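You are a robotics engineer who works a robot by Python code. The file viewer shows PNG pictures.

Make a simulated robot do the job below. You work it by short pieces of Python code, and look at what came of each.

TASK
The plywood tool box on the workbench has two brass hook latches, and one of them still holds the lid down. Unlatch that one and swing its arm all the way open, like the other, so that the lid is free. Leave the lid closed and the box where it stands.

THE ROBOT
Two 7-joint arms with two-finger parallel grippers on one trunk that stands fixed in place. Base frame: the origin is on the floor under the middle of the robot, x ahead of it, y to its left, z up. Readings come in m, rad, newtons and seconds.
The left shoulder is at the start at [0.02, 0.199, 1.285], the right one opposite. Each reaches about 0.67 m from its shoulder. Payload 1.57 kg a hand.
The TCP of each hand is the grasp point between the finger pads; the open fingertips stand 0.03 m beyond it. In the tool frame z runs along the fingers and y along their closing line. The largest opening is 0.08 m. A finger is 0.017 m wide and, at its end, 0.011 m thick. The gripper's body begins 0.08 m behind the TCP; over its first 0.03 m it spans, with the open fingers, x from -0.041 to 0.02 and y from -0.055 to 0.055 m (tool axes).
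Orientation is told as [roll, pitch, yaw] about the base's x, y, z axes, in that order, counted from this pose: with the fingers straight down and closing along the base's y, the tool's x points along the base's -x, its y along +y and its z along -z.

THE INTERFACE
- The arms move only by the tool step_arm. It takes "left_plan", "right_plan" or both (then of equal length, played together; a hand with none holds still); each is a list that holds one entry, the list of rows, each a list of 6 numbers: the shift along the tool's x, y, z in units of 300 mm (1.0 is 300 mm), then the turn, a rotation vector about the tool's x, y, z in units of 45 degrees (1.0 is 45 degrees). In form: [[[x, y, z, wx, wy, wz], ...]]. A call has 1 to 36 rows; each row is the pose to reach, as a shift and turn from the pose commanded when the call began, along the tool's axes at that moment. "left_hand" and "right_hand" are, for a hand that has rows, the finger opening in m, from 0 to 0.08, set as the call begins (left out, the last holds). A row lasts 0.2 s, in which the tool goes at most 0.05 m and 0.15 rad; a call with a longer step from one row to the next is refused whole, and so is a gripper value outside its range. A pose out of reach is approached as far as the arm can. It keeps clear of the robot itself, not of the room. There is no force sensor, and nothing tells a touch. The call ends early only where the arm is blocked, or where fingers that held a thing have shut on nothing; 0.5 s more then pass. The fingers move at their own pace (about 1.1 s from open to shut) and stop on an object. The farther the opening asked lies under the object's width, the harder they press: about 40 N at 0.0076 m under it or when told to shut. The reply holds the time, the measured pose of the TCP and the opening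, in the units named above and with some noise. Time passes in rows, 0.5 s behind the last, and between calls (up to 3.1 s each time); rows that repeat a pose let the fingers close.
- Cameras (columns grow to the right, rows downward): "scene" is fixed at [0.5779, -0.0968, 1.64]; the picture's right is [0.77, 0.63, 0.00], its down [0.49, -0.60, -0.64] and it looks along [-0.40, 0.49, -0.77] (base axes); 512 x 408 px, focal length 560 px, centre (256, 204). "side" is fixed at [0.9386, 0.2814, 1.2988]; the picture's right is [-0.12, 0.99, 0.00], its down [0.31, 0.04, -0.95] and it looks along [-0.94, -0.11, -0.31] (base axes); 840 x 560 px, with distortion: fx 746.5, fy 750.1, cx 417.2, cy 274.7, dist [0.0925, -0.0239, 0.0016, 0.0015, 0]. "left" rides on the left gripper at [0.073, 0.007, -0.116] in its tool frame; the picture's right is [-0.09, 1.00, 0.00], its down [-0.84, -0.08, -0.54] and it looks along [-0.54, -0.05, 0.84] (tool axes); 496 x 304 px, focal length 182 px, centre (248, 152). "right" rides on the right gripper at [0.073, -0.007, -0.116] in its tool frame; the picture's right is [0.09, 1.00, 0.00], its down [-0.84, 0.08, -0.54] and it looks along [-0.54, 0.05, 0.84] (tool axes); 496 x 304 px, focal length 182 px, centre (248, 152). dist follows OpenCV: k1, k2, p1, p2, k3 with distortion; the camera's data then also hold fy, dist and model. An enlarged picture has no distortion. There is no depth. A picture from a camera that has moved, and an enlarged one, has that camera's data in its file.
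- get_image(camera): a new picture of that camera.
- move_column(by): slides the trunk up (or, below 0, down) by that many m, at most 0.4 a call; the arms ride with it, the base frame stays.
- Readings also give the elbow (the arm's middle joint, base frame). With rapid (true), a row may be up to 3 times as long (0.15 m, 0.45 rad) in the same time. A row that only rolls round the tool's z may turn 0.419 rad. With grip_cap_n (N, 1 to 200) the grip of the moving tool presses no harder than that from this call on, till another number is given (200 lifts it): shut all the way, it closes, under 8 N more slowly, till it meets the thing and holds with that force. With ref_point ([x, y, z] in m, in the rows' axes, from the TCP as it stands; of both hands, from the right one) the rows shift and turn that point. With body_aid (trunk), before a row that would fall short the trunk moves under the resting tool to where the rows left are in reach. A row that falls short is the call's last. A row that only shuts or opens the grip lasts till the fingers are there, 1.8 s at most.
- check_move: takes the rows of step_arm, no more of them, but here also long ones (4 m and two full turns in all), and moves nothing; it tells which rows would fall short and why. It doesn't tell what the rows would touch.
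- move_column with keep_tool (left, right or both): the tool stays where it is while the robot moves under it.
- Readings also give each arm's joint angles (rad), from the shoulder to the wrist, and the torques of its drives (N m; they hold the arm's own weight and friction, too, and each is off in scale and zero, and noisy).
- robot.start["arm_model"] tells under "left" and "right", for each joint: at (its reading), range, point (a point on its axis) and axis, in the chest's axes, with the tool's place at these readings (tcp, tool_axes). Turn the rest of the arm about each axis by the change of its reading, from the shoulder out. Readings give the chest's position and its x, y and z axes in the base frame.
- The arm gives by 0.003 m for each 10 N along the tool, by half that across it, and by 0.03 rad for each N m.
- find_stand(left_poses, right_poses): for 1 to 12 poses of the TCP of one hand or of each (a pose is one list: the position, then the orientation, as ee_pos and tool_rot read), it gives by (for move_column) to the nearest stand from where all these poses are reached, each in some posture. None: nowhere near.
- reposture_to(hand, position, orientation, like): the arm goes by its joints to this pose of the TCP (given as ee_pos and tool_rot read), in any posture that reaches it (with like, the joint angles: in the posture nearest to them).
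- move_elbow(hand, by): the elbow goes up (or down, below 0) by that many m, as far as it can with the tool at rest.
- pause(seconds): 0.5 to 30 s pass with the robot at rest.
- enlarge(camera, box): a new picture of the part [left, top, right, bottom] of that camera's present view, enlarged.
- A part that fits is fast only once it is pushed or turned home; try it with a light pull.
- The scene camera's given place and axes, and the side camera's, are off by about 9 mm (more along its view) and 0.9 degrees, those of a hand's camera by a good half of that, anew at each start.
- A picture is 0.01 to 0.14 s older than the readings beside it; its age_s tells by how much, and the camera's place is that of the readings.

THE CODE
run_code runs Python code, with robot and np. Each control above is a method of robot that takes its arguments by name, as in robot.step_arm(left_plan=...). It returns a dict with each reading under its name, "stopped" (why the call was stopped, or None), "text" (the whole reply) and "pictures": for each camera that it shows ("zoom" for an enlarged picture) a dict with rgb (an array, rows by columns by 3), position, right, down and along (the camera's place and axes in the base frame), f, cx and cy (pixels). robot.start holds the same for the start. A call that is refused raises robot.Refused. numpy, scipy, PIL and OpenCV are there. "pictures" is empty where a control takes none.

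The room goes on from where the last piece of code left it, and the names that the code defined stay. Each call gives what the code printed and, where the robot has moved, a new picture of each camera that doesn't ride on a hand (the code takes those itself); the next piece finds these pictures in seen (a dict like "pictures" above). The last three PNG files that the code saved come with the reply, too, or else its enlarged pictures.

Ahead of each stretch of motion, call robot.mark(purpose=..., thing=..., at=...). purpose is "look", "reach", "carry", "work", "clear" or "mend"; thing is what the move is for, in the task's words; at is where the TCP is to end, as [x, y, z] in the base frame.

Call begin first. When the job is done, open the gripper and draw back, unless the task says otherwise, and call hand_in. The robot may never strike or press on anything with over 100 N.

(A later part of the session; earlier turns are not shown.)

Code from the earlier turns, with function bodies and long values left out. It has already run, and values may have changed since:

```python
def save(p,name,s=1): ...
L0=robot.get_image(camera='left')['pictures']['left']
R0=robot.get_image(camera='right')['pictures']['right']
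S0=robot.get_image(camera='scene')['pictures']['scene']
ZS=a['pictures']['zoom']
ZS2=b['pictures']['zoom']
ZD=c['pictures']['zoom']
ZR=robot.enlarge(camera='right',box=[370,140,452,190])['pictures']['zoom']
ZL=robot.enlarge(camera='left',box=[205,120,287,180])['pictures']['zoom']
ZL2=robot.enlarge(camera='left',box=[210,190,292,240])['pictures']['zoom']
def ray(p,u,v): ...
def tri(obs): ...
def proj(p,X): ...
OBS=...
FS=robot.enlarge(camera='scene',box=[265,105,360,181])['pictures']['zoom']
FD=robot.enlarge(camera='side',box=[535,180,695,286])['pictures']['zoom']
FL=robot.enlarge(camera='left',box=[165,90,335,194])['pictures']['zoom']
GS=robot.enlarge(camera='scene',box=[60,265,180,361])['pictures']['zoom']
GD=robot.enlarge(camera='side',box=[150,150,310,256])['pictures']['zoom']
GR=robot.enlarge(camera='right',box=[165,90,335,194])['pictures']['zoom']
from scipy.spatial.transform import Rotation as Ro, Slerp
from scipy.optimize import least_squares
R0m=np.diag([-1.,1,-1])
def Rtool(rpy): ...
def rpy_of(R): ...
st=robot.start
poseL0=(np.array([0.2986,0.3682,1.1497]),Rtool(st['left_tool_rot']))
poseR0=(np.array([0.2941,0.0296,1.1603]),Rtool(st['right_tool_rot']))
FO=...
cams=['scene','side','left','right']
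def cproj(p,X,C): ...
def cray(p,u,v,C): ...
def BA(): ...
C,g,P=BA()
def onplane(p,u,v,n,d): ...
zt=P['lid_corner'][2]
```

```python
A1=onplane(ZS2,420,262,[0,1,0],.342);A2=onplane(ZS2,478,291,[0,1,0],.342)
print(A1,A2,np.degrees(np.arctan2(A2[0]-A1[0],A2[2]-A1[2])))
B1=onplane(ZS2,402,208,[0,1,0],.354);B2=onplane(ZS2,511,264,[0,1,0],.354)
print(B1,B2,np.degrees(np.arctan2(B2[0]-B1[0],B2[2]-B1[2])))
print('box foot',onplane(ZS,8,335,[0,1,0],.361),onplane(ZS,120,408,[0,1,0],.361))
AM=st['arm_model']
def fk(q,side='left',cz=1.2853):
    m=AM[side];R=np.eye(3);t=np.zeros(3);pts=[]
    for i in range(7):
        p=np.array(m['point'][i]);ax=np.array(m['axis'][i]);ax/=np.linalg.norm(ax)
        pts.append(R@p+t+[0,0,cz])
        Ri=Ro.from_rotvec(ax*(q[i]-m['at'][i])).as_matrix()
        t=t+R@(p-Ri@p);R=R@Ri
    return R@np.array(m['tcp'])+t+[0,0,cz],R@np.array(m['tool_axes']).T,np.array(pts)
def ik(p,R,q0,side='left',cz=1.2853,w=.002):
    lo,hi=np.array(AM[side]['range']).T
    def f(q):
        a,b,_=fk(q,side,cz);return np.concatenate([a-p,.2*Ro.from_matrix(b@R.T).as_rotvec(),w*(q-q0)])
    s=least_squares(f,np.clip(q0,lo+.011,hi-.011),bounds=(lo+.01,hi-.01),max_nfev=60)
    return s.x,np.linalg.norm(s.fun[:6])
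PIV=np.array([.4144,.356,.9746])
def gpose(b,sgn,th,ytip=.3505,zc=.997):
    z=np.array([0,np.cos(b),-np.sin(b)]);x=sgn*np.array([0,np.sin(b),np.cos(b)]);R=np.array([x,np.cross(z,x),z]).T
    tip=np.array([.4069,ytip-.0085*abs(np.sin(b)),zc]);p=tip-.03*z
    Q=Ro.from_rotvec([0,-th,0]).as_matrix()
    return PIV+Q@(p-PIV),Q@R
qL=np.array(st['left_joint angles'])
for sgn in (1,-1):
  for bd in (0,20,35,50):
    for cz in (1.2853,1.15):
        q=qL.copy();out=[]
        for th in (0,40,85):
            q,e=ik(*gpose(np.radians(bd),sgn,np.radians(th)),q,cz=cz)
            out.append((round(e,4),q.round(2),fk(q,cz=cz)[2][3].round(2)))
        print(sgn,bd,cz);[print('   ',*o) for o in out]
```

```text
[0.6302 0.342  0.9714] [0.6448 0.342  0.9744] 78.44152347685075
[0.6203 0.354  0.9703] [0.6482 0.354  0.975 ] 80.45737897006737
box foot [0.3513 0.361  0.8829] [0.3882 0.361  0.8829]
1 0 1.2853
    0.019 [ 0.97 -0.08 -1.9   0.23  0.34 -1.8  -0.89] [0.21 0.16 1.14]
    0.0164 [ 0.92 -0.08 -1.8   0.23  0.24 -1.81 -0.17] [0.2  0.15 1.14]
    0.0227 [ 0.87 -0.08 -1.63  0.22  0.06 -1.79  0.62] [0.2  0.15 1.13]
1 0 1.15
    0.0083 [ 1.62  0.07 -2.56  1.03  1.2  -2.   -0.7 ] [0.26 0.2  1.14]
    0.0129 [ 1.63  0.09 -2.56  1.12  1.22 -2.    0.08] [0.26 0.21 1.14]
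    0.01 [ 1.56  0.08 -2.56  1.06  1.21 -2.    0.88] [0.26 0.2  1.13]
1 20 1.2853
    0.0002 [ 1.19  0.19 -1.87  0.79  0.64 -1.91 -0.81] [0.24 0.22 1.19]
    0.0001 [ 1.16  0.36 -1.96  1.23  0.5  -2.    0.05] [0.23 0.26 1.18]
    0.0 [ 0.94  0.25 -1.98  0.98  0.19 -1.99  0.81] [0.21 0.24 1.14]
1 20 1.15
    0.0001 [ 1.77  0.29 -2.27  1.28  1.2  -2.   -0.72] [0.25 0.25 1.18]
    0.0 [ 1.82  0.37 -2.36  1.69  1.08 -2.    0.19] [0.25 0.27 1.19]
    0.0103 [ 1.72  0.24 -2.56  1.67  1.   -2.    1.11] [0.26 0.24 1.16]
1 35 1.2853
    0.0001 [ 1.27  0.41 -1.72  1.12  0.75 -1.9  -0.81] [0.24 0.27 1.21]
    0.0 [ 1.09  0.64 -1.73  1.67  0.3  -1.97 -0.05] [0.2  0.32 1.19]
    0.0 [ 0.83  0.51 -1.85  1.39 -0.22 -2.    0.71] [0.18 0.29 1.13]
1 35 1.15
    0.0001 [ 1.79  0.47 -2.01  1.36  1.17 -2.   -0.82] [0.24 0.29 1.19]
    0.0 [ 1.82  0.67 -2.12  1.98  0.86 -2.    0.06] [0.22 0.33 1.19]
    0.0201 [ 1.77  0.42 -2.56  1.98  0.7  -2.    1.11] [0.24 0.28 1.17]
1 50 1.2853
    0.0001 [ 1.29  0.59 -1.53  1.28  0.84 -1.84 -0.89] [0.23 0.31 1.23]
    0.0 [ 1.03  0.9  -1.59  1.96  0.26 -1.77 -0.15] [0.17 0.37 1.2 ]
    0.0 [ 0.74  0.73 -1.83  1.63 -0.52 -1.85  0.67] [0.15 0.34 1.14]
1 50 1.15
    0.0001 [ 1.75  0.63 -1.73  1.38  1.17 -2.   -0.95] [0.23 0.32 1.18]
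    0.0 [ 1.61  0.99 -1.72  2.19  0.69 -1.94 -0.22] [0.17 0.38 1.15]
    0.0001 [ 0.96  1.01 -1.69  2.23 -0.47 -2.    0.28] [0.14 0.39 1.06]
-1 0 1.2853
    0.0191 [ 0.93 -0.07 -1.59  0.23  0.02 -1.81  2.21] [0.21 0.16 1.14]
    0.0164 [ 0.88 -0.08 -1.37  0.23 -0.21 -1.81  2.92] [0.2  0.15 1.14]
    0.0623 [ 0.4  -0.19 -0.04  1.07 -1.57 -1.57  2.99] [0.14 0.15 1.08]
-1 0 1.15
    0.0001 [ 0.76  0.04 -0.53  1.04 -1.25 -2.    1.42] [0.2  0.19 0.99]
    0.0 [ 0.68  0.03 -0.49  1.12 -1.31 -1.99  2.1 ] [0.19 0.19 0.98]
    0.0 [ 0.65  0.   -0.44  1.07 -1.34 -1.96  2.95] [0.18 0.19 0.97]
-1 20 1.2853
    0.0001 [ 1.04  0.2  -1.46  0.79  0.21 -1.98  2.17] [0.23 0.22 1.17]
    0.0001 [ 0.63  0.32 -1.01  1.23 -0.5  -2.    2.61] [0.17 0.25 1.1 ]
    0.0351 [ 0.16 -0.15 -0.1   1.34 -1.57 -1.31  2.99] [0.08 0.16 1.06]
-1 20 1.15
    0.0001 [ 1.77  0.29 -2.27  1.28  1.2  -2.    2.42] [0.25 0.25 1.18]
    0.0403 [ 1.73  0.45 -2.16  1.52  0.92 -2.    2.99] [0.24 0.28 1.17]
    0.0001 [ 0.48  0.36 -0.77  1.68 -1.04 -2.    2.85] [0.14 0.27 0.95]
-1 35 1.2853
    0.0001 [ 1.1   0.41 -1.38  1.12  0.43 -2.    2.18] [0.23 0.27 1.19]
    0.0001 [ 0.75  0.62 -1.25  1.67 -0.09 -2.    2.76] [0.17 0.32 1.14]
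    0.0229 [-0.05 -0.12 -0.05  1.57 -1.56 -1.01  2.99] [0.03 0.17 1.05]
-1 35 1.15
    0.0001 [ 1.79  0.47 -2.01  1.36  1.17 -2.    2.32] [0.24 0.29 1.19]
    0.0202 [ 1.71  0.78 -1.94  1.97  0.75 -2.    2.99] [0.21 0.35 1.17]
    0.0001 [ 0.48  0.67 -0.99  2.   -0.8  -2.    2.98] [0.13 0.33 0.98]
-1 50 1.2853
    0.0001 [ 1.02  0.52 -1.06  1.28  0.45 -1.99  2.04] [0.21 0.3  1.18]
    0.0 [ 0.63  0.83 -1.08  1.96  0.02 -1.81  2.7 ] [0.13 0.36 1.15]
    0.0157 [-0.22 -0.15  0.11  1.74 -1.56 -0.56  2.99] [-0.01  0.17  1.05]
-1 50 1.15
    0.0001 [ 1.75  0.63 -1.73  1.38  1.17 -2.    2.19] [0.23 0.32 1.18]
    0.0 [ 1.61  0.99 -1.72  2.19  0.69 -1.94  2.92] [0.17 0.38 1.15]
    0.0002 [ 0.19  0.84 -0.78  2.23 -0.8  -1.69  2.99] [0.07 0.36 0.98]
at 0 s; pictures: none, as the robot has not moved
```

```python
BT=np.radians(45)
def gpose(th,back=0,xc=.4069,ycorner=.353,zcorner=.997,b=BT):
    z=np.array([0,np.cos(b),-np.sin(b)]);x=np.array([0,np.sin(b),np.cos(b)]);R=np.array([x,np.cross(z,x),z]).T
    p=np.array([xc,ycorner,zcorner])-.0083*x-(.03+back)*z
    Q=Ro.from_rotvec([0,-th,0]).as_matrix()
    return PIV+Q@(p-PIV),Q@R
def rows(cur,poses):
    p0,R0=cur
    return [[[float(v) for v in np.concatenate([R0.T@(p-p0)/.3,Ro.from_matrix(R0.T@R).as_rotvec()/(np.pi/4)])] for p,R in poses]]
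def ease(n,k=.6):
    t=np.arange(1,n+1)/n;return t-k*np.sin(2*np.pi*t)/(2*np.pi)
def seg(a,b,n,k=.6):
    sl=Slerp([0,1],Ro.from_matrix([a[1],b[1]]))
    return [(a[0]+(b[0]-a[0])*s,sl(min(s,1)).as_matrix()) for s in ease(n,k)]
cur=(np.array([.2986,.3681,1.1497]),Rtool([0,0,0]))
pre=gpose(0,back=.03)
N=17;sl=Slerp([0,1],Ro.from_matrix([cur[1],pre[1]]))
ctl=pre[0]-.045*pre[1][:,2]
path=[((1-s)**2*cur[0]+2*s*(1-s)*ctl+s*s*pre[0],sl(min(s,1)).as_matrix()) for s in ease(N,.45)]
pp=[cur]+path
print(max(np.linalg.norm(u[0]-v[0]) for u,v in zip(pp,pp[1:])),max(Ro.from_matrix(u[1].T@v[1]).magnitude() for u,v in zip(pp,pp[1:])))
full=path+[gpose(0)]+[gpose(np.radians(t)) for t in range(8,89,8)]+[gpose(np.radians(82),back=.05)]
q=qL.copy()
for p,R in full:
    q,e=ik(p,R,q);print(p,'tip',p+.03*R[:,2],'cam',p+R@[.073,.007,-.116],'wrist',fk(q)[2][5],q.round(2),round(e,4))
print(robot.check_move(left_plan=rows(cur,full))['text'])
```

```text
0.017443705049368173 0.14625743831042243
[0.3056 0.362  1.1442] tip [0.305  0.3626 1.1142] cam [0.2354 0.3701 1.2618] wrist [0.3098 0.3576 1.3541] [ 1.22  1.25 -0.85  1.74  1.51 -2.    0.38] 0.0
[0.3131 0.3555 1.1382] tip [0.3119 0.3568 1.1083] cam [0.246  0.3647 1.2576] wrist [0.3216 0.3461 1.3479] [ 1.27  1.2  -0.93  1.71  1.49 -2.    0.35] 0.0
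[0.3216 0.3483 1.1314] tip [0.3197 0.3505 1.1016] cam [0.2582 0.3585 1.2527] wrist [0.3348 0.3327 1.3404] [ 1.32  1.15 -1.01  1.68  1.46 -2.    0.31] 0.0
[0.3312 0.3403 1.1235] tip [0.3286 0.3436 1.0938] cam [0.2725 0.3513 1.247 ] wrist [0.3495 0.3168 1.3313] [ 1.36  1.08 -1.09  1.64  1.43 -2.    0.25] 0.0
[0.3419 0.3317 1.1144] tip [0.3385 0.3364 1.0849] cam [0.2889 0.343  1.2405] wrist [0.3654 0.2985 1.3204] [ 1.39  1.   -1.17  1.58  1.39 -2.    0.18] 0.0
[0.3532 0.3229 1.1044] tip [0.3491 0.3293 1.0754] cam [0.3069 0.3339 1.2331] wrist [0.3815 0.2782 1.3076] [ 1.41  0.92 -1.24  1.51  1.34 -2.    0.09] 0.0
[0.3645 0.3146 1.094 ] tip [0.3599 0.3229 1.0655] cam [0.3257 0.3243 1.2252] wrist [0.3965 0.2567 1.2933] [ 1.42  0.82 -1.3   1.44  1.29 -2.   -0.01] 0.0
[0.375  0.3076 1.0835] tip [0.3701 0.3179 1.0558] cam [0.3441 0.3148 1.217 ] wrist [0.4091 0.2355 1.2778] [ 1.42  0.73 -1.36  1.36  1.23 -1.99 -0.13] 0.0
[0.3842 0.3022 1.0737] tip [0.3794 0.3145 1.0467] cam [0.361  0.3058 1.2089] wrist [0.4183 0.2157 1.262 ] [ 1.43  0.65 -1.42  1.29  1.18 -1.98 -0.25] 0.0
[0.3917 0.2987 1.0647] tip [0.3872 0.313  1.0387] cam [0.3756 0.2978 1.201 ] wrist [0.4238 0.1987 1.2466] [ 1.42  0.59 -1.48  1.23  1.13 -1.96 -0.37] 0.0
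[0.3974 0.297  1.057 ] tip [0.3934 0.313  1.0319] cam [0.3875 0.291  1.1937] wrist [0.4257 0.1849 1.2323] [ 1.42  0.54 -1.53  1.2   1.09 -1.94 -0.47] 0.0
[0.4014 0.2968 1.0506] tip [0.398  0.3143 1.0264] cam [0.3965 0.2857 1.1873] wrist [0.4249 0.1745 1.2196] [ 1.41  0.51 -1.58  1.19  1.06 -1.93 -0.56] 0.0
[0.404  0.2977 1.0454] tip [0.4014 0.3163 1.022 ] cam [0.403  0.2817 1.1817] wrist [0.4223 0.1672 1.209 ] [ 1.41  0.49 -1.62  1.19  1.03 -1.91 -0.63] 0.0
[0.4055 0.2992 1.0414] tip [0.4036 0.3187 1.0187] cam [0.4075 0.2788 1.1771] wrist [0.4187 0.1624 1.2002] [ 1.4   0.48 -1.65  1.2   1.   -1.9  -0.68] 0.0
[0.4064 0.3009 1.0382] tip [0.4052 0.3211 1.0161] cam [0.4105 0.2768 1.1733] wrist [0.4148 0.1593 1.1931] [ 1.4   0.48 -1.68  1.22  0.98 -1.89 -0.72] 0.0
[0.4068 0.3027 1.0357] tip [0.4062 0.3235 1.0141] cam [0.4125 0.2754 1.1701] wrist [0.4109 0.1574 1.1872] [ 1.4   0.49 -1.7   1.24  0.96 -1.88 -0.76] 0.0
[0.4069 0.3047 1.0336] tip [0.4069 0.3259 1.0123] cam [0.4139 0.2743 1.1672] wrist [0.4069 0.1562 1.182 ] [ 1.4   0.49 -1.72  1.26  0.95 -1.87 -0.79] 0.0
[0.4069 0.3259 1.0123] tip [0.4069 0.3471 0.9911] cam [0.4139 0.2955 1.146 ] wrist [0.4069 0.1774 1.1608] [ 1.36  0.53 -1.75  1.22  0.91 -1.79 -0.81] 0.0
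[0.4017 0.3259 1.0109] tip [0.4047 0.3471 0.9899] cam [0.3901 0.2955 1.1442] wrist [0.3811 0.1774 1.158 ] [ 1.34  0.61 -1.75  1.42  0.84 -1.79 -0.63] 0.0
[0.3968 0.3259 1.0088] tip [0.4026 0.3471 0.9884] cam [0.3667 0.2955 1.1392] wrist [0.3559 0.1774 1.1515] [ 1.32  0.68 -1.76  1.57  0.74 -1.78 -0.47] 0.0
[0.3922 0.3259 1.006 ] tip [0.4008 0.3471 0.9867] cam [0.3442 0.2955 1.131 ] wrist [0.3318 0.1774 1.1417] [ 1.29  0.73 -1.77  1.7   0.62 -1.78 -0.31] 0.0
[0.388  0.3259 1.0026] tip [0.3993 0.3471 0.9846] cam [0.3232 0.2955 1.1197] wrist [0.3094 0.1774 1.1285] [ 1.25  0.77 -1.8   1.79  0.5  -1.78 -0.16] 0.0
[0.3844 0.3259 0.9987] tip [0.398  0.3471 0.9824] cam [0.3039 0.2955 1.1056] wrist [0.289  0.1774 1.1124] [ 1.2   0.79 -1.83  1.84  0.36 -1.79 -0.01] 0.0
[0.3813 0.3259 0.9943] tip [0.3971 0.3471 0.9801] cam [0.2867 0.2955 1.0889] wrist [0.271  0.1774 1.0936] [ 1.15  0.79 -1.86  1.87  0.22 -1.81  0.13] 0.0
[0.3789 0.3259 0.9895] tip [0.3965 0.3471 0.9776] cam [0.272  0.2955 1.07  ] wrist [0.2558 0.1774 1.0725] [ 1.09  0.78 -1.9   1.85  0.08 -1.83  0.27] 0.0
[0.3772 0.3259 0.9844] tip [0.3963 0.3471 0.9751] cam [0.2601 0.2955 1.0493] wrist [0.2437 0.1774 1.0495] [ 1.03  0.76 -1.93  1.81 -0.05 -1.86  0.41] 0.0
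[0.3762 0.3259 0.9791] tip [0.3964 0.3471 0.9726] cam [0.2512 0.2955 1.0271] wrist [0.235  0.1774 1.025 ] [ 0.97  0.72 -1.95  1.73 -0.16 -1.88  0.54] 0.0
[0.3759 0.3259 0.9738] tip [0.3968 0.3471 0.9701] cam [0.2455 0.2955 1.0039] wrist [0.2297 0.1774 0.9995] [ 0.91  0.67 -1.97  1.62 -0.26 -1.91  0.68] 0.0
[0.3764 0.3259 0.9684] tip [0.3976 0.3471 0.9677] cam [0.2431 0.2955 0.9801] wrist [0.228  0.1774 0.9736] [ 0.84  0.61 -1.97  1.48 -0.34 -1.92  0.81] 0.0
[0.341  0.2906 0.9773] tip [0.362  0.3118 0.9744] cam [0.2096 0.2602 1.0029] wrist [0.194  0.1421 0.9979] [ 0.57  0.65 -1.6   1.72 -0.62 -2.    0.44] 0.0001
every row is in reach
at 0 s; pictures: scene, side
```

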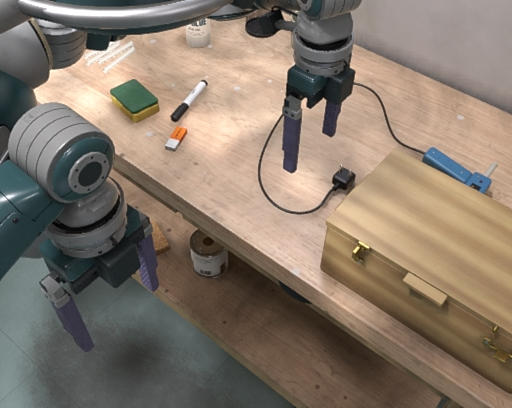

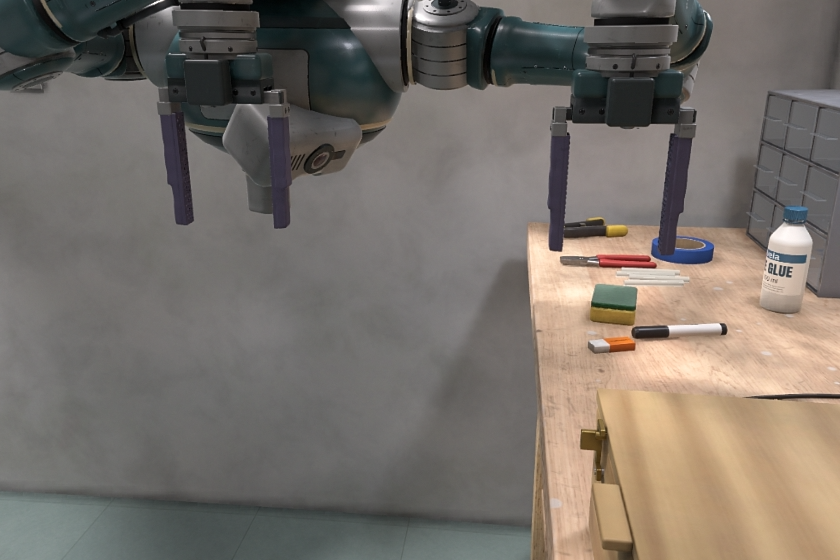

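```python
robot.mark(purpose='reach',thing='brass hook latch that holds the lid',at=[float(v) for v in gpose(0)[0]])
r=robot.step_arm(left_plan=rows(cur,path),left_hand=0.02)
print(r['text']);cur=pre;print(pre[0],rpy_of(pre[1]))
def meas(r): return np.array(r['left_ee_pos']),Rtool(r['left_tool_rot'])
def zoom(cam,box):
    p=robot.enlarge(camera=cam,box=box)['pictures']['zoom'];p['cam']=cam;return p
m1=meas(r)
H1=zoom('left',[195,80,305,148]);D1=zoom('side',[510,380,675,490]);S1=zoom('scene',[305,215,400,291])
save(H1,'H1.png',2);save(D1,'D1.png',1.5);save(S1,'S1.png',2)
for n in ('pivot','pin','tab_top_m','tab_top_p','tab_bot_p','hook_top_m','hook_top_p'): print(n,cproj(H1,P[n],C)[0]*2,cproj(D1,P[n],C)[0]*1.5)
o=r['left_grip_width']
for sx in (1,-1):
    for sy in (1,-1):
        X=m1[0]+m1[1]@[sx*g[0],sy*(o/2+g[1]),g[2]];print(sx,sy,X,cproj(H1,X,C)[0]*2,cproj(D1,X,C)[0]*1.5)
```

```text
time_s: 3.9
left_ee_pos: [0.4067, 0.3044, 1.0336]
left_tool_rot: [-0.004, 0.783, -1.577]
left_grip_width: 0.0203
left_joint angles: [1.513, 0.464, -1.934, 1.26, 1.112, -1.772, -0.731]
left_joint torques: [10.28, -0.7, 2.99, -0.62, -0.37, -0.43, -0.12]
left_elbow: [0.2433, 0.2848, 1.2617]
right_ee_pos: [0.2944, 0.0298, 1.1602]
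right_tool_rot: [-0.001, -0.001, 0.001]
right_grip_width: 0.08
right_joint angles: [1.543, 0.0, -1.183, 1.543, -1.611, 1.957, -1.611]
right_joint torques: [6.93, 0.53, 6.59, 0.82, 0.04, 0.05, -0.23]
right_elbow: [0.2552, -0.1738, 1.2886]
left joints allow a turn about the tool's z of: [2.269, -3.84]
trunk travel left (down, up): [-0.66, 0.58]
chest position: [-0.0003, 0.0005, 1.285]
chest axes: [[1.0, 0.0, 0.0], [0.0, 1.0, 0.0], [0.0, 0.0, 1.0]]
[0.4069 0.3047 1.0336] [ 0.      0.7854 -1.5708]
pivot [533.1387 345.8217] [643.4524 702.0277]
pin [527.01   240.8981] [655.4414 426.8248]
tab_top_m [442.1919 336.9874] [548.4932 379.8783]
tab_top_p [479.2502 332.0583] [553.9274 399.7652]
tab_bot_p [487.0931 384.5764] [543.4917 532.6631]
hook_top_m [429.4152 188.6551] [677.1205 305.7069]
hook_top_p [596.4183 174.1887] [694.7476 389.4372]
1 1 [0.4178 0.3312 1.0181] [570.9582 385.1351] [450.7003 320.9911]
1 -1 [0.3957 0.3313 1.0182] [342.2604 403.5277] [436.7605 216.3327]
-1 1 [0.4177 0.3197 1.0066] [580.131  534.5971] [325.3287 416.4306]
-1 -1 [0.3957 0.3197 1.0067] [363.5563 551.039 ] [315.8567 309.3154]
at 4 s; pictures: scene, side, H1.png, D1.png, S1.png
```

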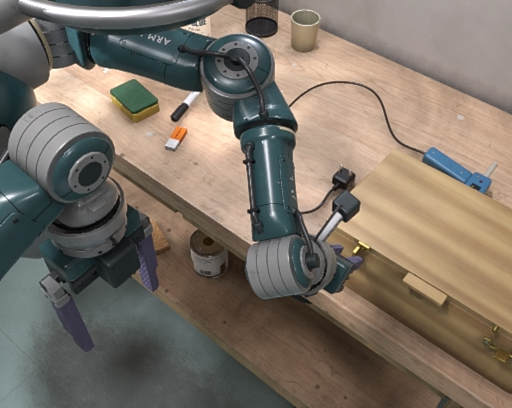

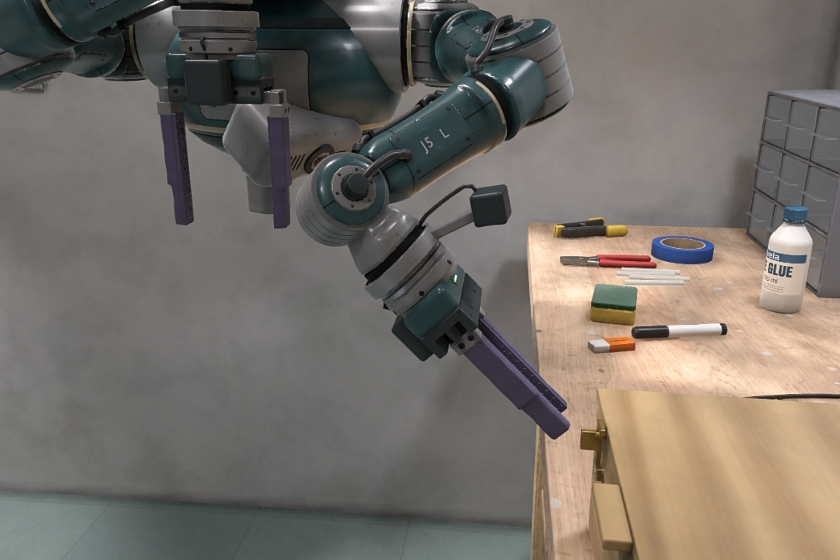

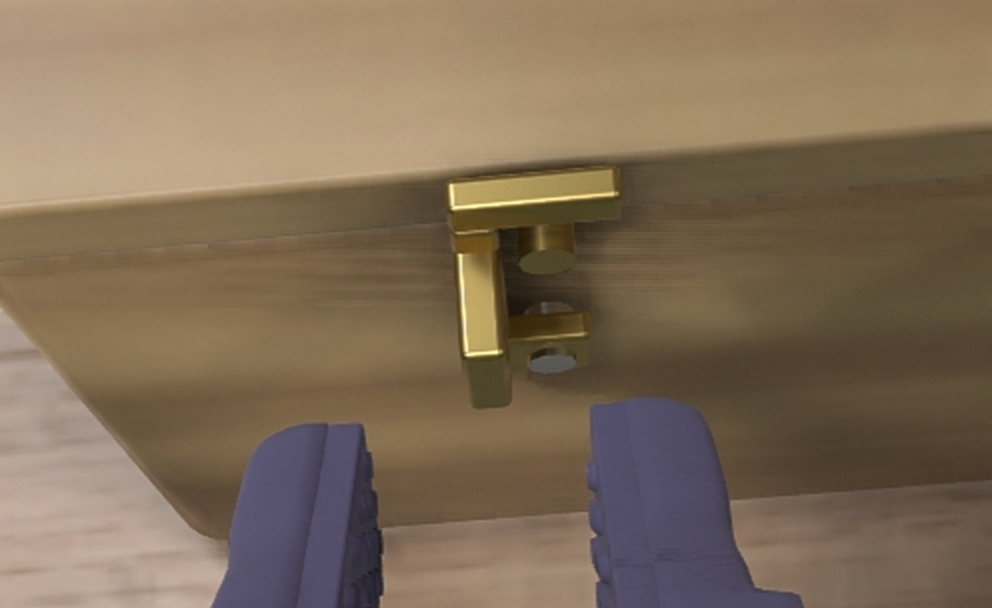

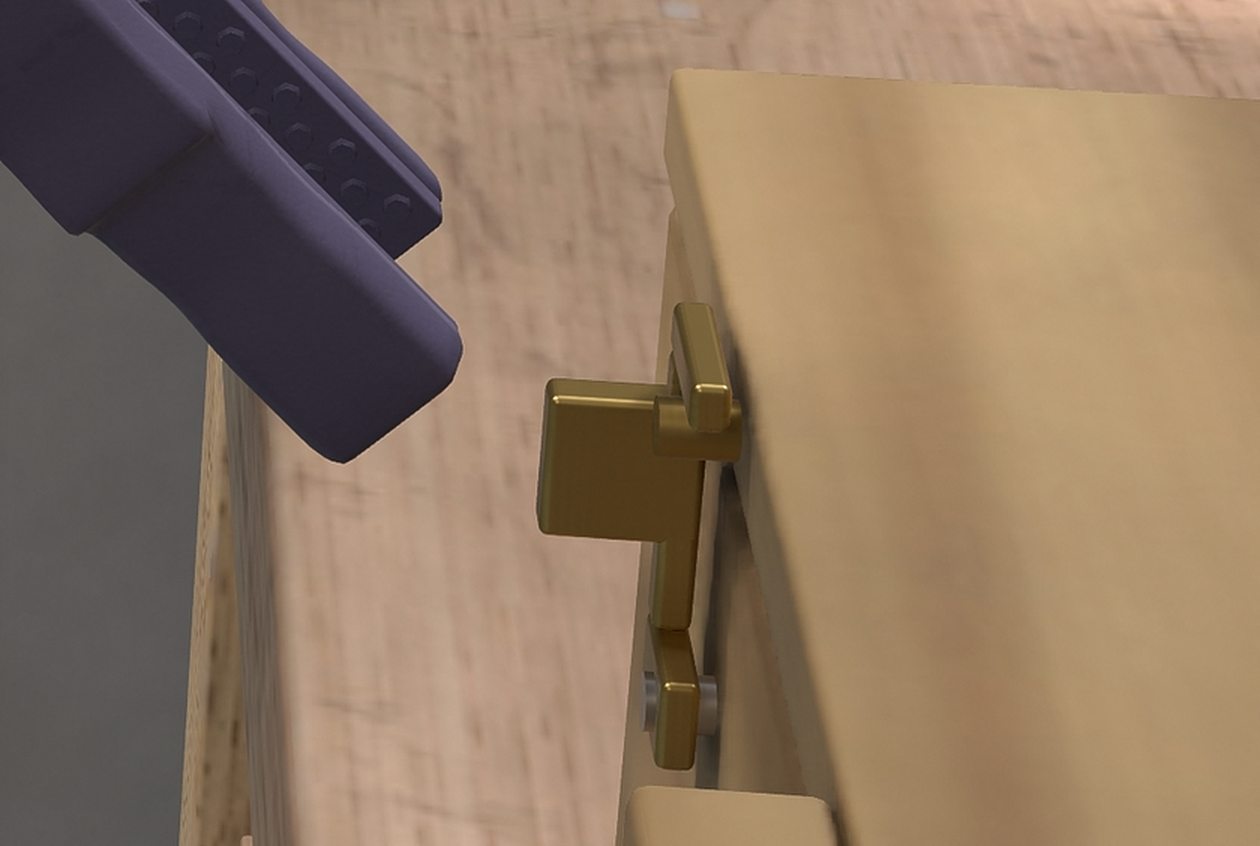

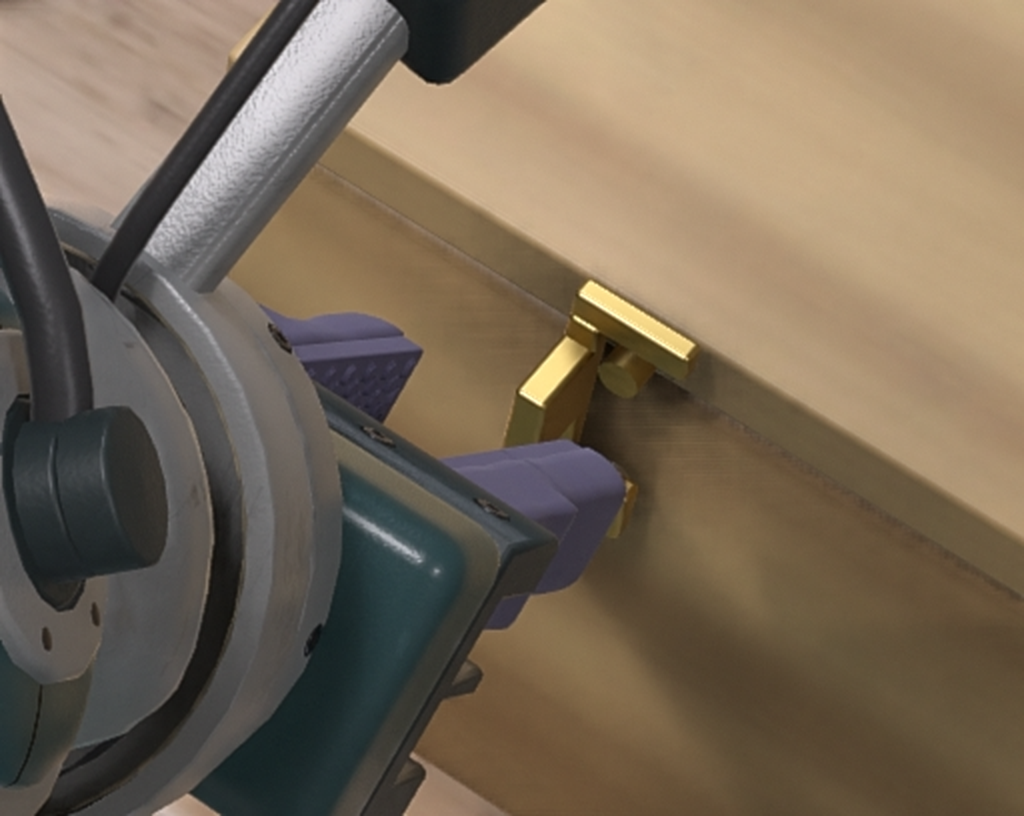

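```python
G=dict(xc=.407,ycorner=.3527,zcorner=.997)
gp=gpose(0,**G)
robot.mark(purpose='reach',thing='tab of the brass hook latch',at=[float(v) for v in gp[0]])
r=robot.step_arm(left_plan=rows(cur,seg(cur,gp,4)));cur=gp
print(r['stopped'],r['left_ee_pos'],r['left_tool_rot'],r['left_joint torques'],gp[0])
if r['stopped'] is None and np.linalg.norm(np.array(r['left_ee_pos'])-gp[0])<.002:
    r=robot.step_arm(left_plan=[[[0,0,0,0,0,0]]],left_hand=0.0,grip_cap_n=14)
print(r['text'])
m2=meas(r)
H2=zoom('left',[195,95,305,163]);D2=zoom('side',[510,390,675,500])
save(H2,'H2.png',2);save(D2,'D2.png',1.5)
```

```text
None [0.4083, 0.3262, 1.0111] [-0.002, 0.783, -1.576] [9.54, 0.16, 2.96, -0.46, -0.46, -0.42, -0.08] [0.407  0.3256 1.0123]
time_s: 7.3
left_ee_pos: [0.4083, 0.3264, 1.0111]
left_tool_rot: [-0.003, 0.783, -1.572]
left_grip_width: 0.0049
left_joint angles: [1.468, 0.496, -1.951, 1.216, 1.073, -1.698, -0.756]
left_joint torques: [9.84, -0.41, 3.19, -0.67, -0.4, -0.53, -0.08]
left_elbow: [0.2392, 0.291, 1.2509]
right_ee_pos: [0.2943, 0.0298, 1.1602]
right_tool_rot: [-0.001, -0.001, 0.001]
right_grip_width: 0.08
right_joint angles: [1.543, 0.0, -1.183, 1.543, -1.611, 1.957, -1.611]
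right_joint torques: [6.86, 0.36, 6.57, 0.74, 0.07, 0.05, -0.21]
right_elbow: [0.2552, -0.1738, 1.2886]
left joints allow a turn about the tool's z of: [2.269, -4.189]
trunk travel left (down, up): [-0.66, 0.58]
chest position: [-0.0003, 0.0005, 1.285]
chest axes: [[1.0, 0.0, 0.0], [0.0, 1.0, 0.0], [0.0, 0.0, 1.0]]
at 7 s; pictures: scene, side, H2.png, D2.png
```

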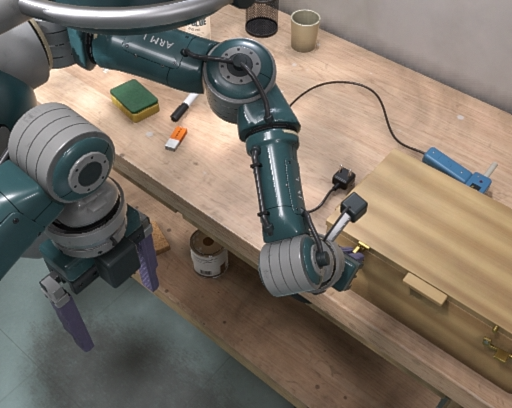

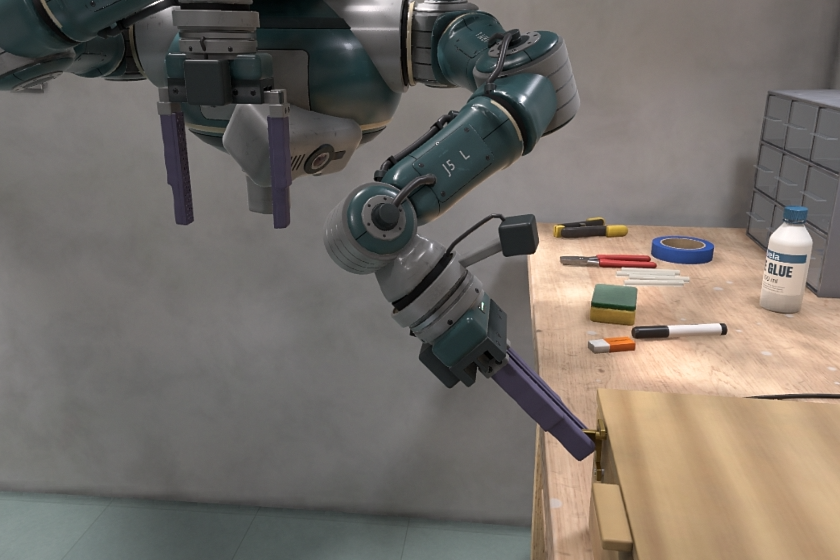

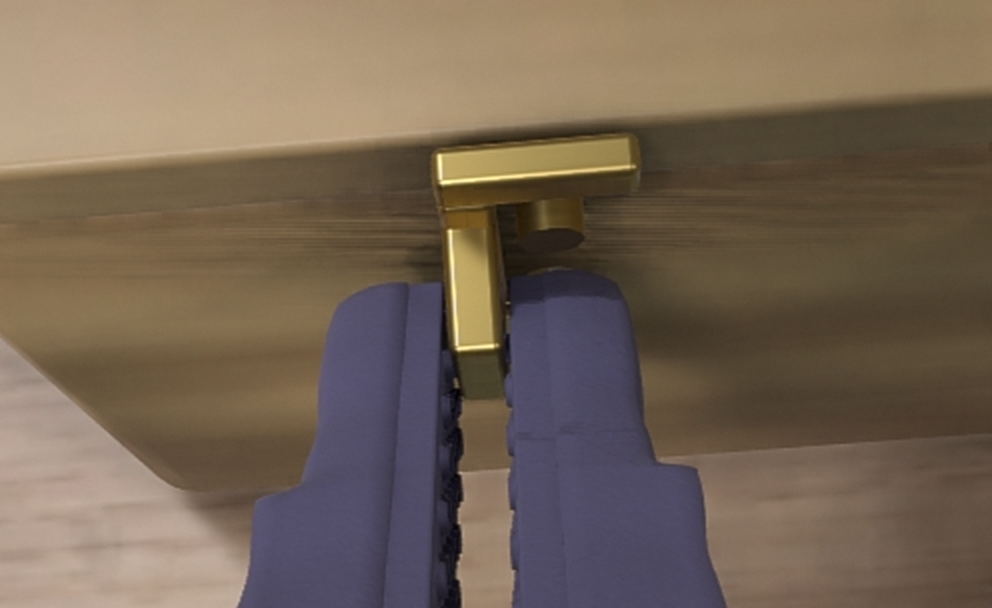

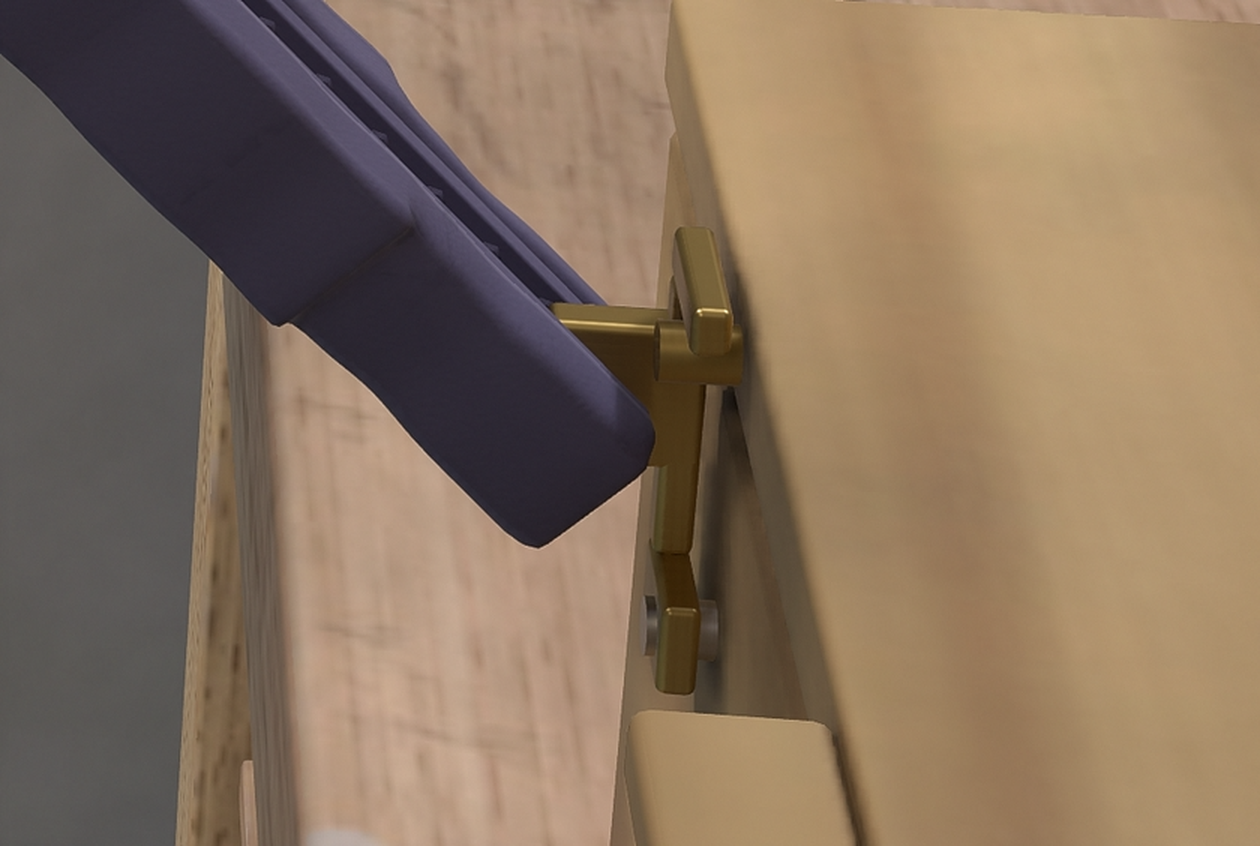

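```python
def handpic(p,pose):
    # same picture, with the camera placed from a given tool pose
    q=dict(p);t0,Rr=poseL0;t,R=pose
    q['position']=t+R@Rr.T@(L0['position']-t0)
    for k in('right','down','along'): q[k]=R@Rr.T@L0[k]
    return q
for nm,pose,Hp,Dp,o in(('m1',m1,H1,D1,.0203),('cmd',gp,H2,D2,.0049),('meas',m2,H2,D2,.0049)):
    h=handpic(Hp,pose);print(nm)
    for n in('pin','tab_top_m','hook_top_m'): print('  ',n,cproj(h,P[n],C)[0]*2)
    for sx,sy,th in((1,1,0),(1,-1,0),(-1,1,.009),(1,1,.009)):
        X=pose[0]+pose[1]@[sx*g[0],sy*(o/2+g[1]+th),g[2]];print('  ',sx,sy,th,cproj(h,X,C)[0]*2,cproj(Dp,X,C)[0]*1.5)
print(fk(np.array(r['left_joint angles']),cz=1.285)[0])
```

```text
m1
   pin [543.7266 260.6441]
   tab_top_m [459.6216 356.1073]
   hook_top_m [447.7553 209.7807]
   1 1 0 [589.221  406.2103] [450.7003 320.9911]
   1 -1 0 [362.3299 424.1849] [436.7605 216.3327]
   -1 1 0.009 [685.83   546.5107] [329.4008 462.4797]
   1 1 0.009 [682.8656 398.7917] [456.6956 366.0032]
cmd
   pin [552.4133 241.9707]
   tab_top_m [453.5486 353.862 ]
   hook_top_m [440.0598 187.4255]
   1 1 0 [509.508  278.3253] [647.1061 410.3048]
   1 -1 0 [441.3558 283.7243] [640.5844 377.0703]
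   -1 1 0.009 [609.9537 417.9944] [529.9171 550.6292]
   1 1 0.009 [602.7158 270.9412] [656.2111 456.7039]
meas
   pin [538.7381 245.8054]
   tab_top_m [438.8102 358.823 ]
   hook_top_m [424.3645 191.1314]
   1 1 0 [509.508  278.3253] [654.9341 428.6812]
   1 -1 0 [441.3558 283.7243] [648.27   395.0771]
   -1 1 0.009 [609.9537 417.9944] [537.4178 569.1662]
   1 1 0.009 [602.7158 270.9412] [664.2383 475.5972]
[0.4079 0.3262 1.0126]
at 7 s; pictures: none, as the robot has not moved
```

```python
TH=np.radians(83)
arc=[gpose(TH*s,**G) for s in ease(17,.6)]
robot.mark(purpose='work',thing='arm of the brass hook latch',at=[float(v) for v in arc[-1][0]])
r=robot.step_arm(left_plan=rows(cur,arc));cur=arc[-1]
print(r['text']);print(cur[0],rpy_of(cur[1]))
m3=meas(r)
H3=zoom('left',[195,95,305,163]);D3=zoom('side',[510,390,675,500]);S3=zoom('scene',[320,215,405,283])
save(H3,'H3.png',2);save(D3,'D3.png',1.5);save(S3,'S3.png',2)
```

```text
time_s: 11.3
left_ee_pos: [0.3768, 0.3247, 0.9735]
left_tool_rot: [1.489, 0.09, -0.795]
left_grip_width: 0.0052
left_joint angles: [0.998, 0.599, -2.152, 1.574, -0.15, -1.941, 0.84]
left_joint torques: [4.87, 1.08, 1.66, 0.94, 0.15, -0.7, 0.14]
left_elbow: [0.188, 0.3164, 1.1608]
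right_ee_pos: [0.2932, 0.0288, 1.1605]
right_tool_rot: [-0.001, -0.001, 0.001]
right_grip_width: 0.08
right_joint angles: [1.541, 0.002, -1.185, 1.545, -1.613, 1.955, -1.611]
right_joint torques: [6.95, 0.57, 6.67, 0.69, 0.07, 0.08, -0.2]
right_elbow: [0.2552, -0.1738, 1.2886]
left joints allow a turn about the tool's z of: [4.014, -2.618]
trunk travel left (down, up): [-0.66, 0.58]
chest position: [0.0005, -0.0006, 1.2852]
chest axes: [[1.0, 0.0, 0.0007], [0.0, 1.0, 0.0], [-0.0007, 0.0, 1.0]]
[0.376  0.3256 0.9719] [ 1.4842  0.0863 -0.7891]
at 11 s; pictures: scene, side, H3.png, D3.png, S3.png
```

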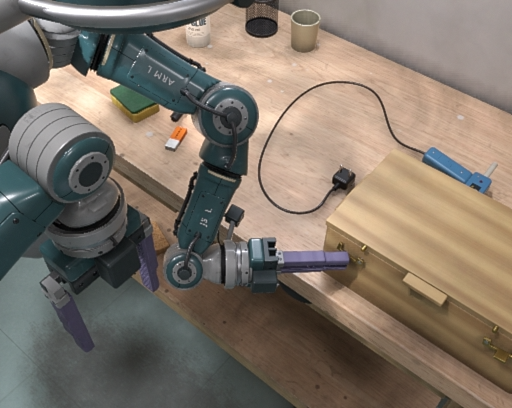

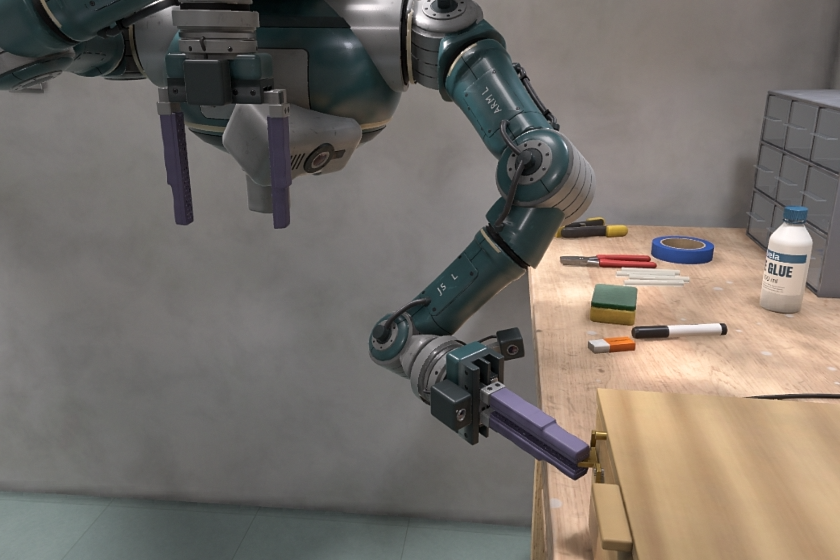

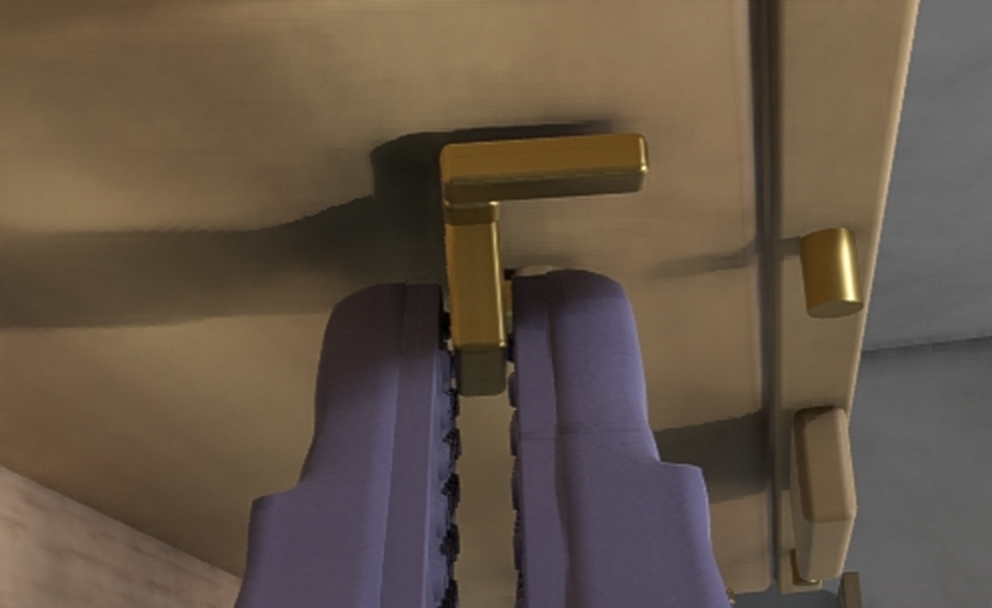

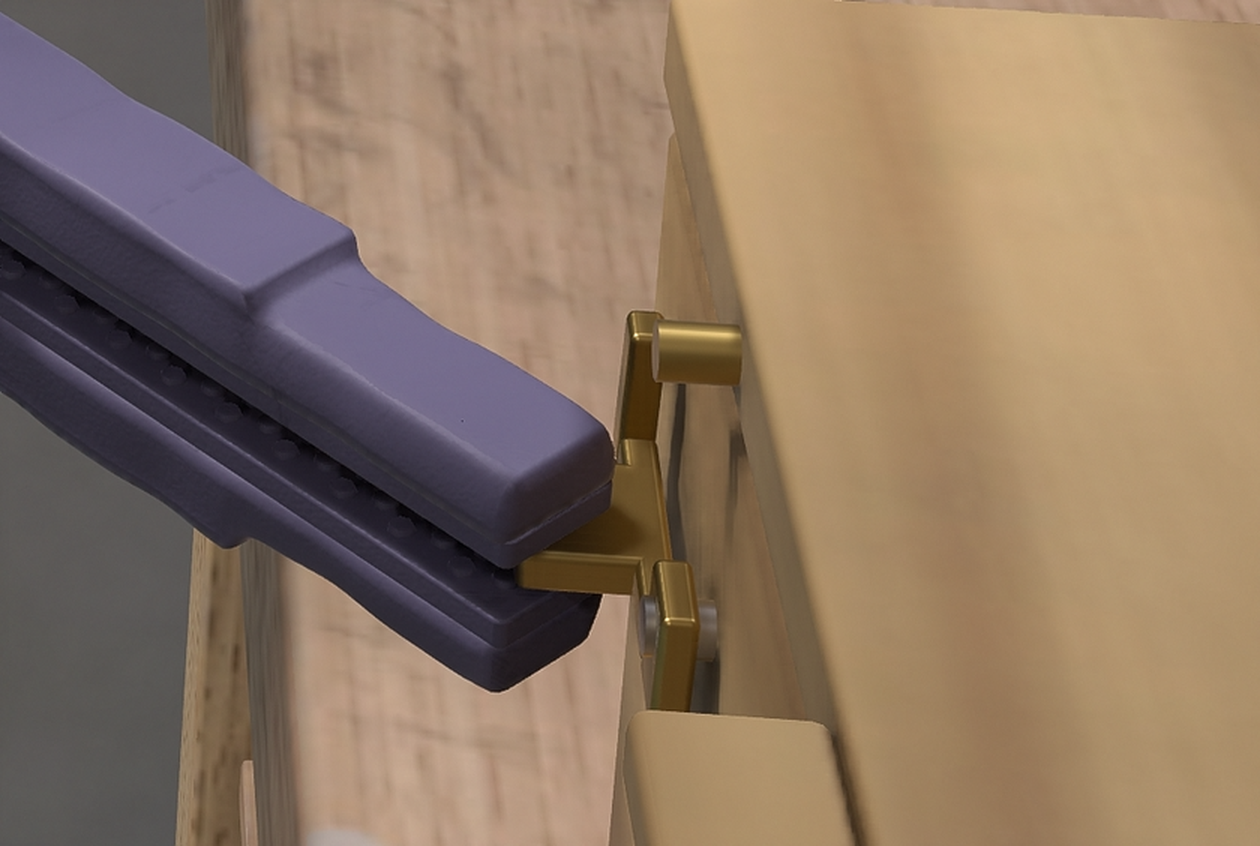

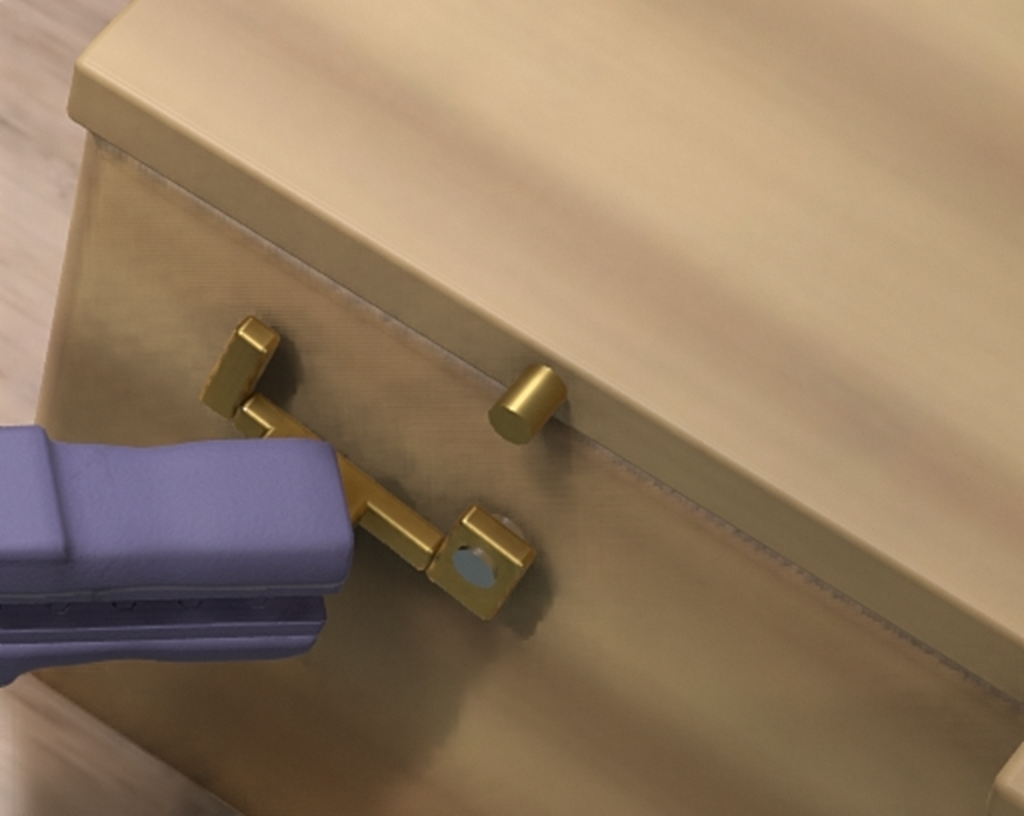

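```python
E1=onplane(S3,433/2,552/2,[0,1,0],.355);E2=onplane(S3,243/2,406/2,[0,1,0],.355)
print(E1,E2,np.degrees(np.arctan2(E1[0]-E2[0],E2[2]-E1[2])))
pv=onplane(S3,474/2,567/2,[0,1,0],.3535);print(pv)
hk=onplane(S3,238/2,326/2,[0,1,0],.3548)
ang=lambda X,p:np.degrees(np.arctan2(p[0]-X[0],X[2]-p[2]))
print(hk,ang(hk,pv)-ang(P['hook_top_p'],P['pivot']))
hk=onplane(S3,202/2,398/2,[0,1,0],.3548);print(hk,ang(hk,pv)-ang(P['hook_top_m'],P['pivot']))
O=zoom('scene',[470,320,512,366]);save(O,'O.png',2)
```

```text
[0.4079 0.355  0.9704] [0.3789 0.355  0.9756] 79.87995026843181
[0.4141 0.3535 0.9746]
[0.3762 0.3548 0.9902] 78.671086515168
[0.3733 0.3548 0.9726] 80.07461701798417
at 11 s; pictures: O.png
```

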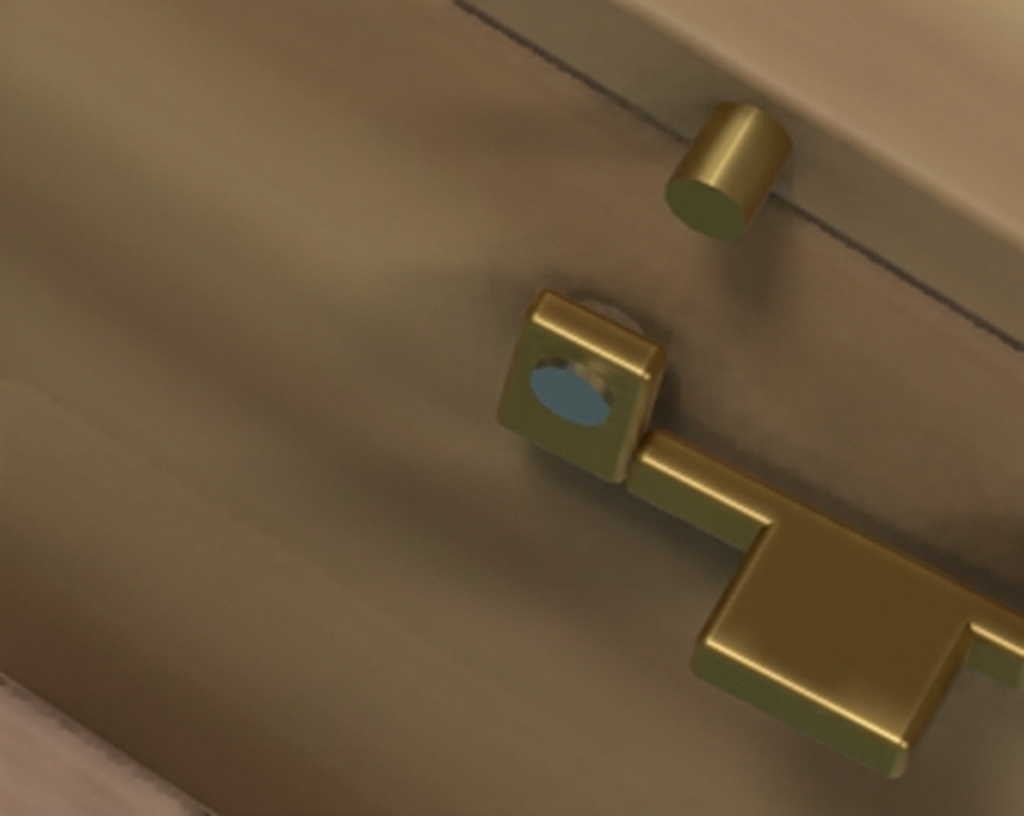

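```python
end=(cur[0]+np.array([-.03,-.075,.005]),cur[1])
out=rows(cur,seg(cur,end,6))
ck=robot.check_move(left_plan=out)['text'];print(ck)
if 'every row is in reach' in ck:
    robot.mark(purpose='clear',thing='arm of the brass hook latch',at=[float(v) for v in end[0]])
    r=robot.step_arm(left_plan=[[[0,0,0,0,0,0]]],left_hand=0.025)
    print(r['stopped'],r['left_grip_width'])
    r=robot.step_arm(left_plan=out,left_hand=0.08);cur=end
    print(r['text'])
    S4=zoom('scene',[320,215,405,283]);S5=zoom('scene',[305,200,512,380]);D4=zoom('side',[510,390,675,500])
    save(S4,'S4.png',2);save(S5,'S5.png',2);save(D4,'D4.png',1)
```

```text
every row is in reach
None 0.0252
time_s: 13.6
left_ee_pos: [0.3452, 0.2513, 0.977]
left_tool_rot: [1.485, 0.088, -0.791]
left_grip_width: 0.0795
left_joint angles: [0.506, 0.497, -1.508, 1.627, -0.721, -2.011, 0.347]
left_joint torques: [5.74, 0.68, 1.98, 2.55, -0.7, -0.5, -0.06]
left_elbow: [0.1277, 0.2912, 1.0902]
right_ee_pos: [0.2927, 0.0288, 1.1606]
right_tool_rot: [-0.001, -0.001, 0.001]
right_grip_width: 0.08
right_joint angles: [1.543, 0.0, -1.185, 1.545, -1.613, 1.957, -1.611]
right_joint torques: [6.5, 0.86, 6.62, 0.86, 0.04, 0.01, -0.21]
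right_elbow: [0.26, -0.1765, 1.2911]
left joints allow a turn about the tool's z of: [3.316, -2.967]
trunk travel left (down, up): [-0.66, 0.58]
chest position: [0.0001, -0.0006, 1.2851]
chest axes: [[1.0, 0.0, 0.0], [0.0, 1.0, 0.0], [0.0, 0.0, 1.0]]
at 14 s; pictures: scene, side, S4.png, S5.png, D4.png
```

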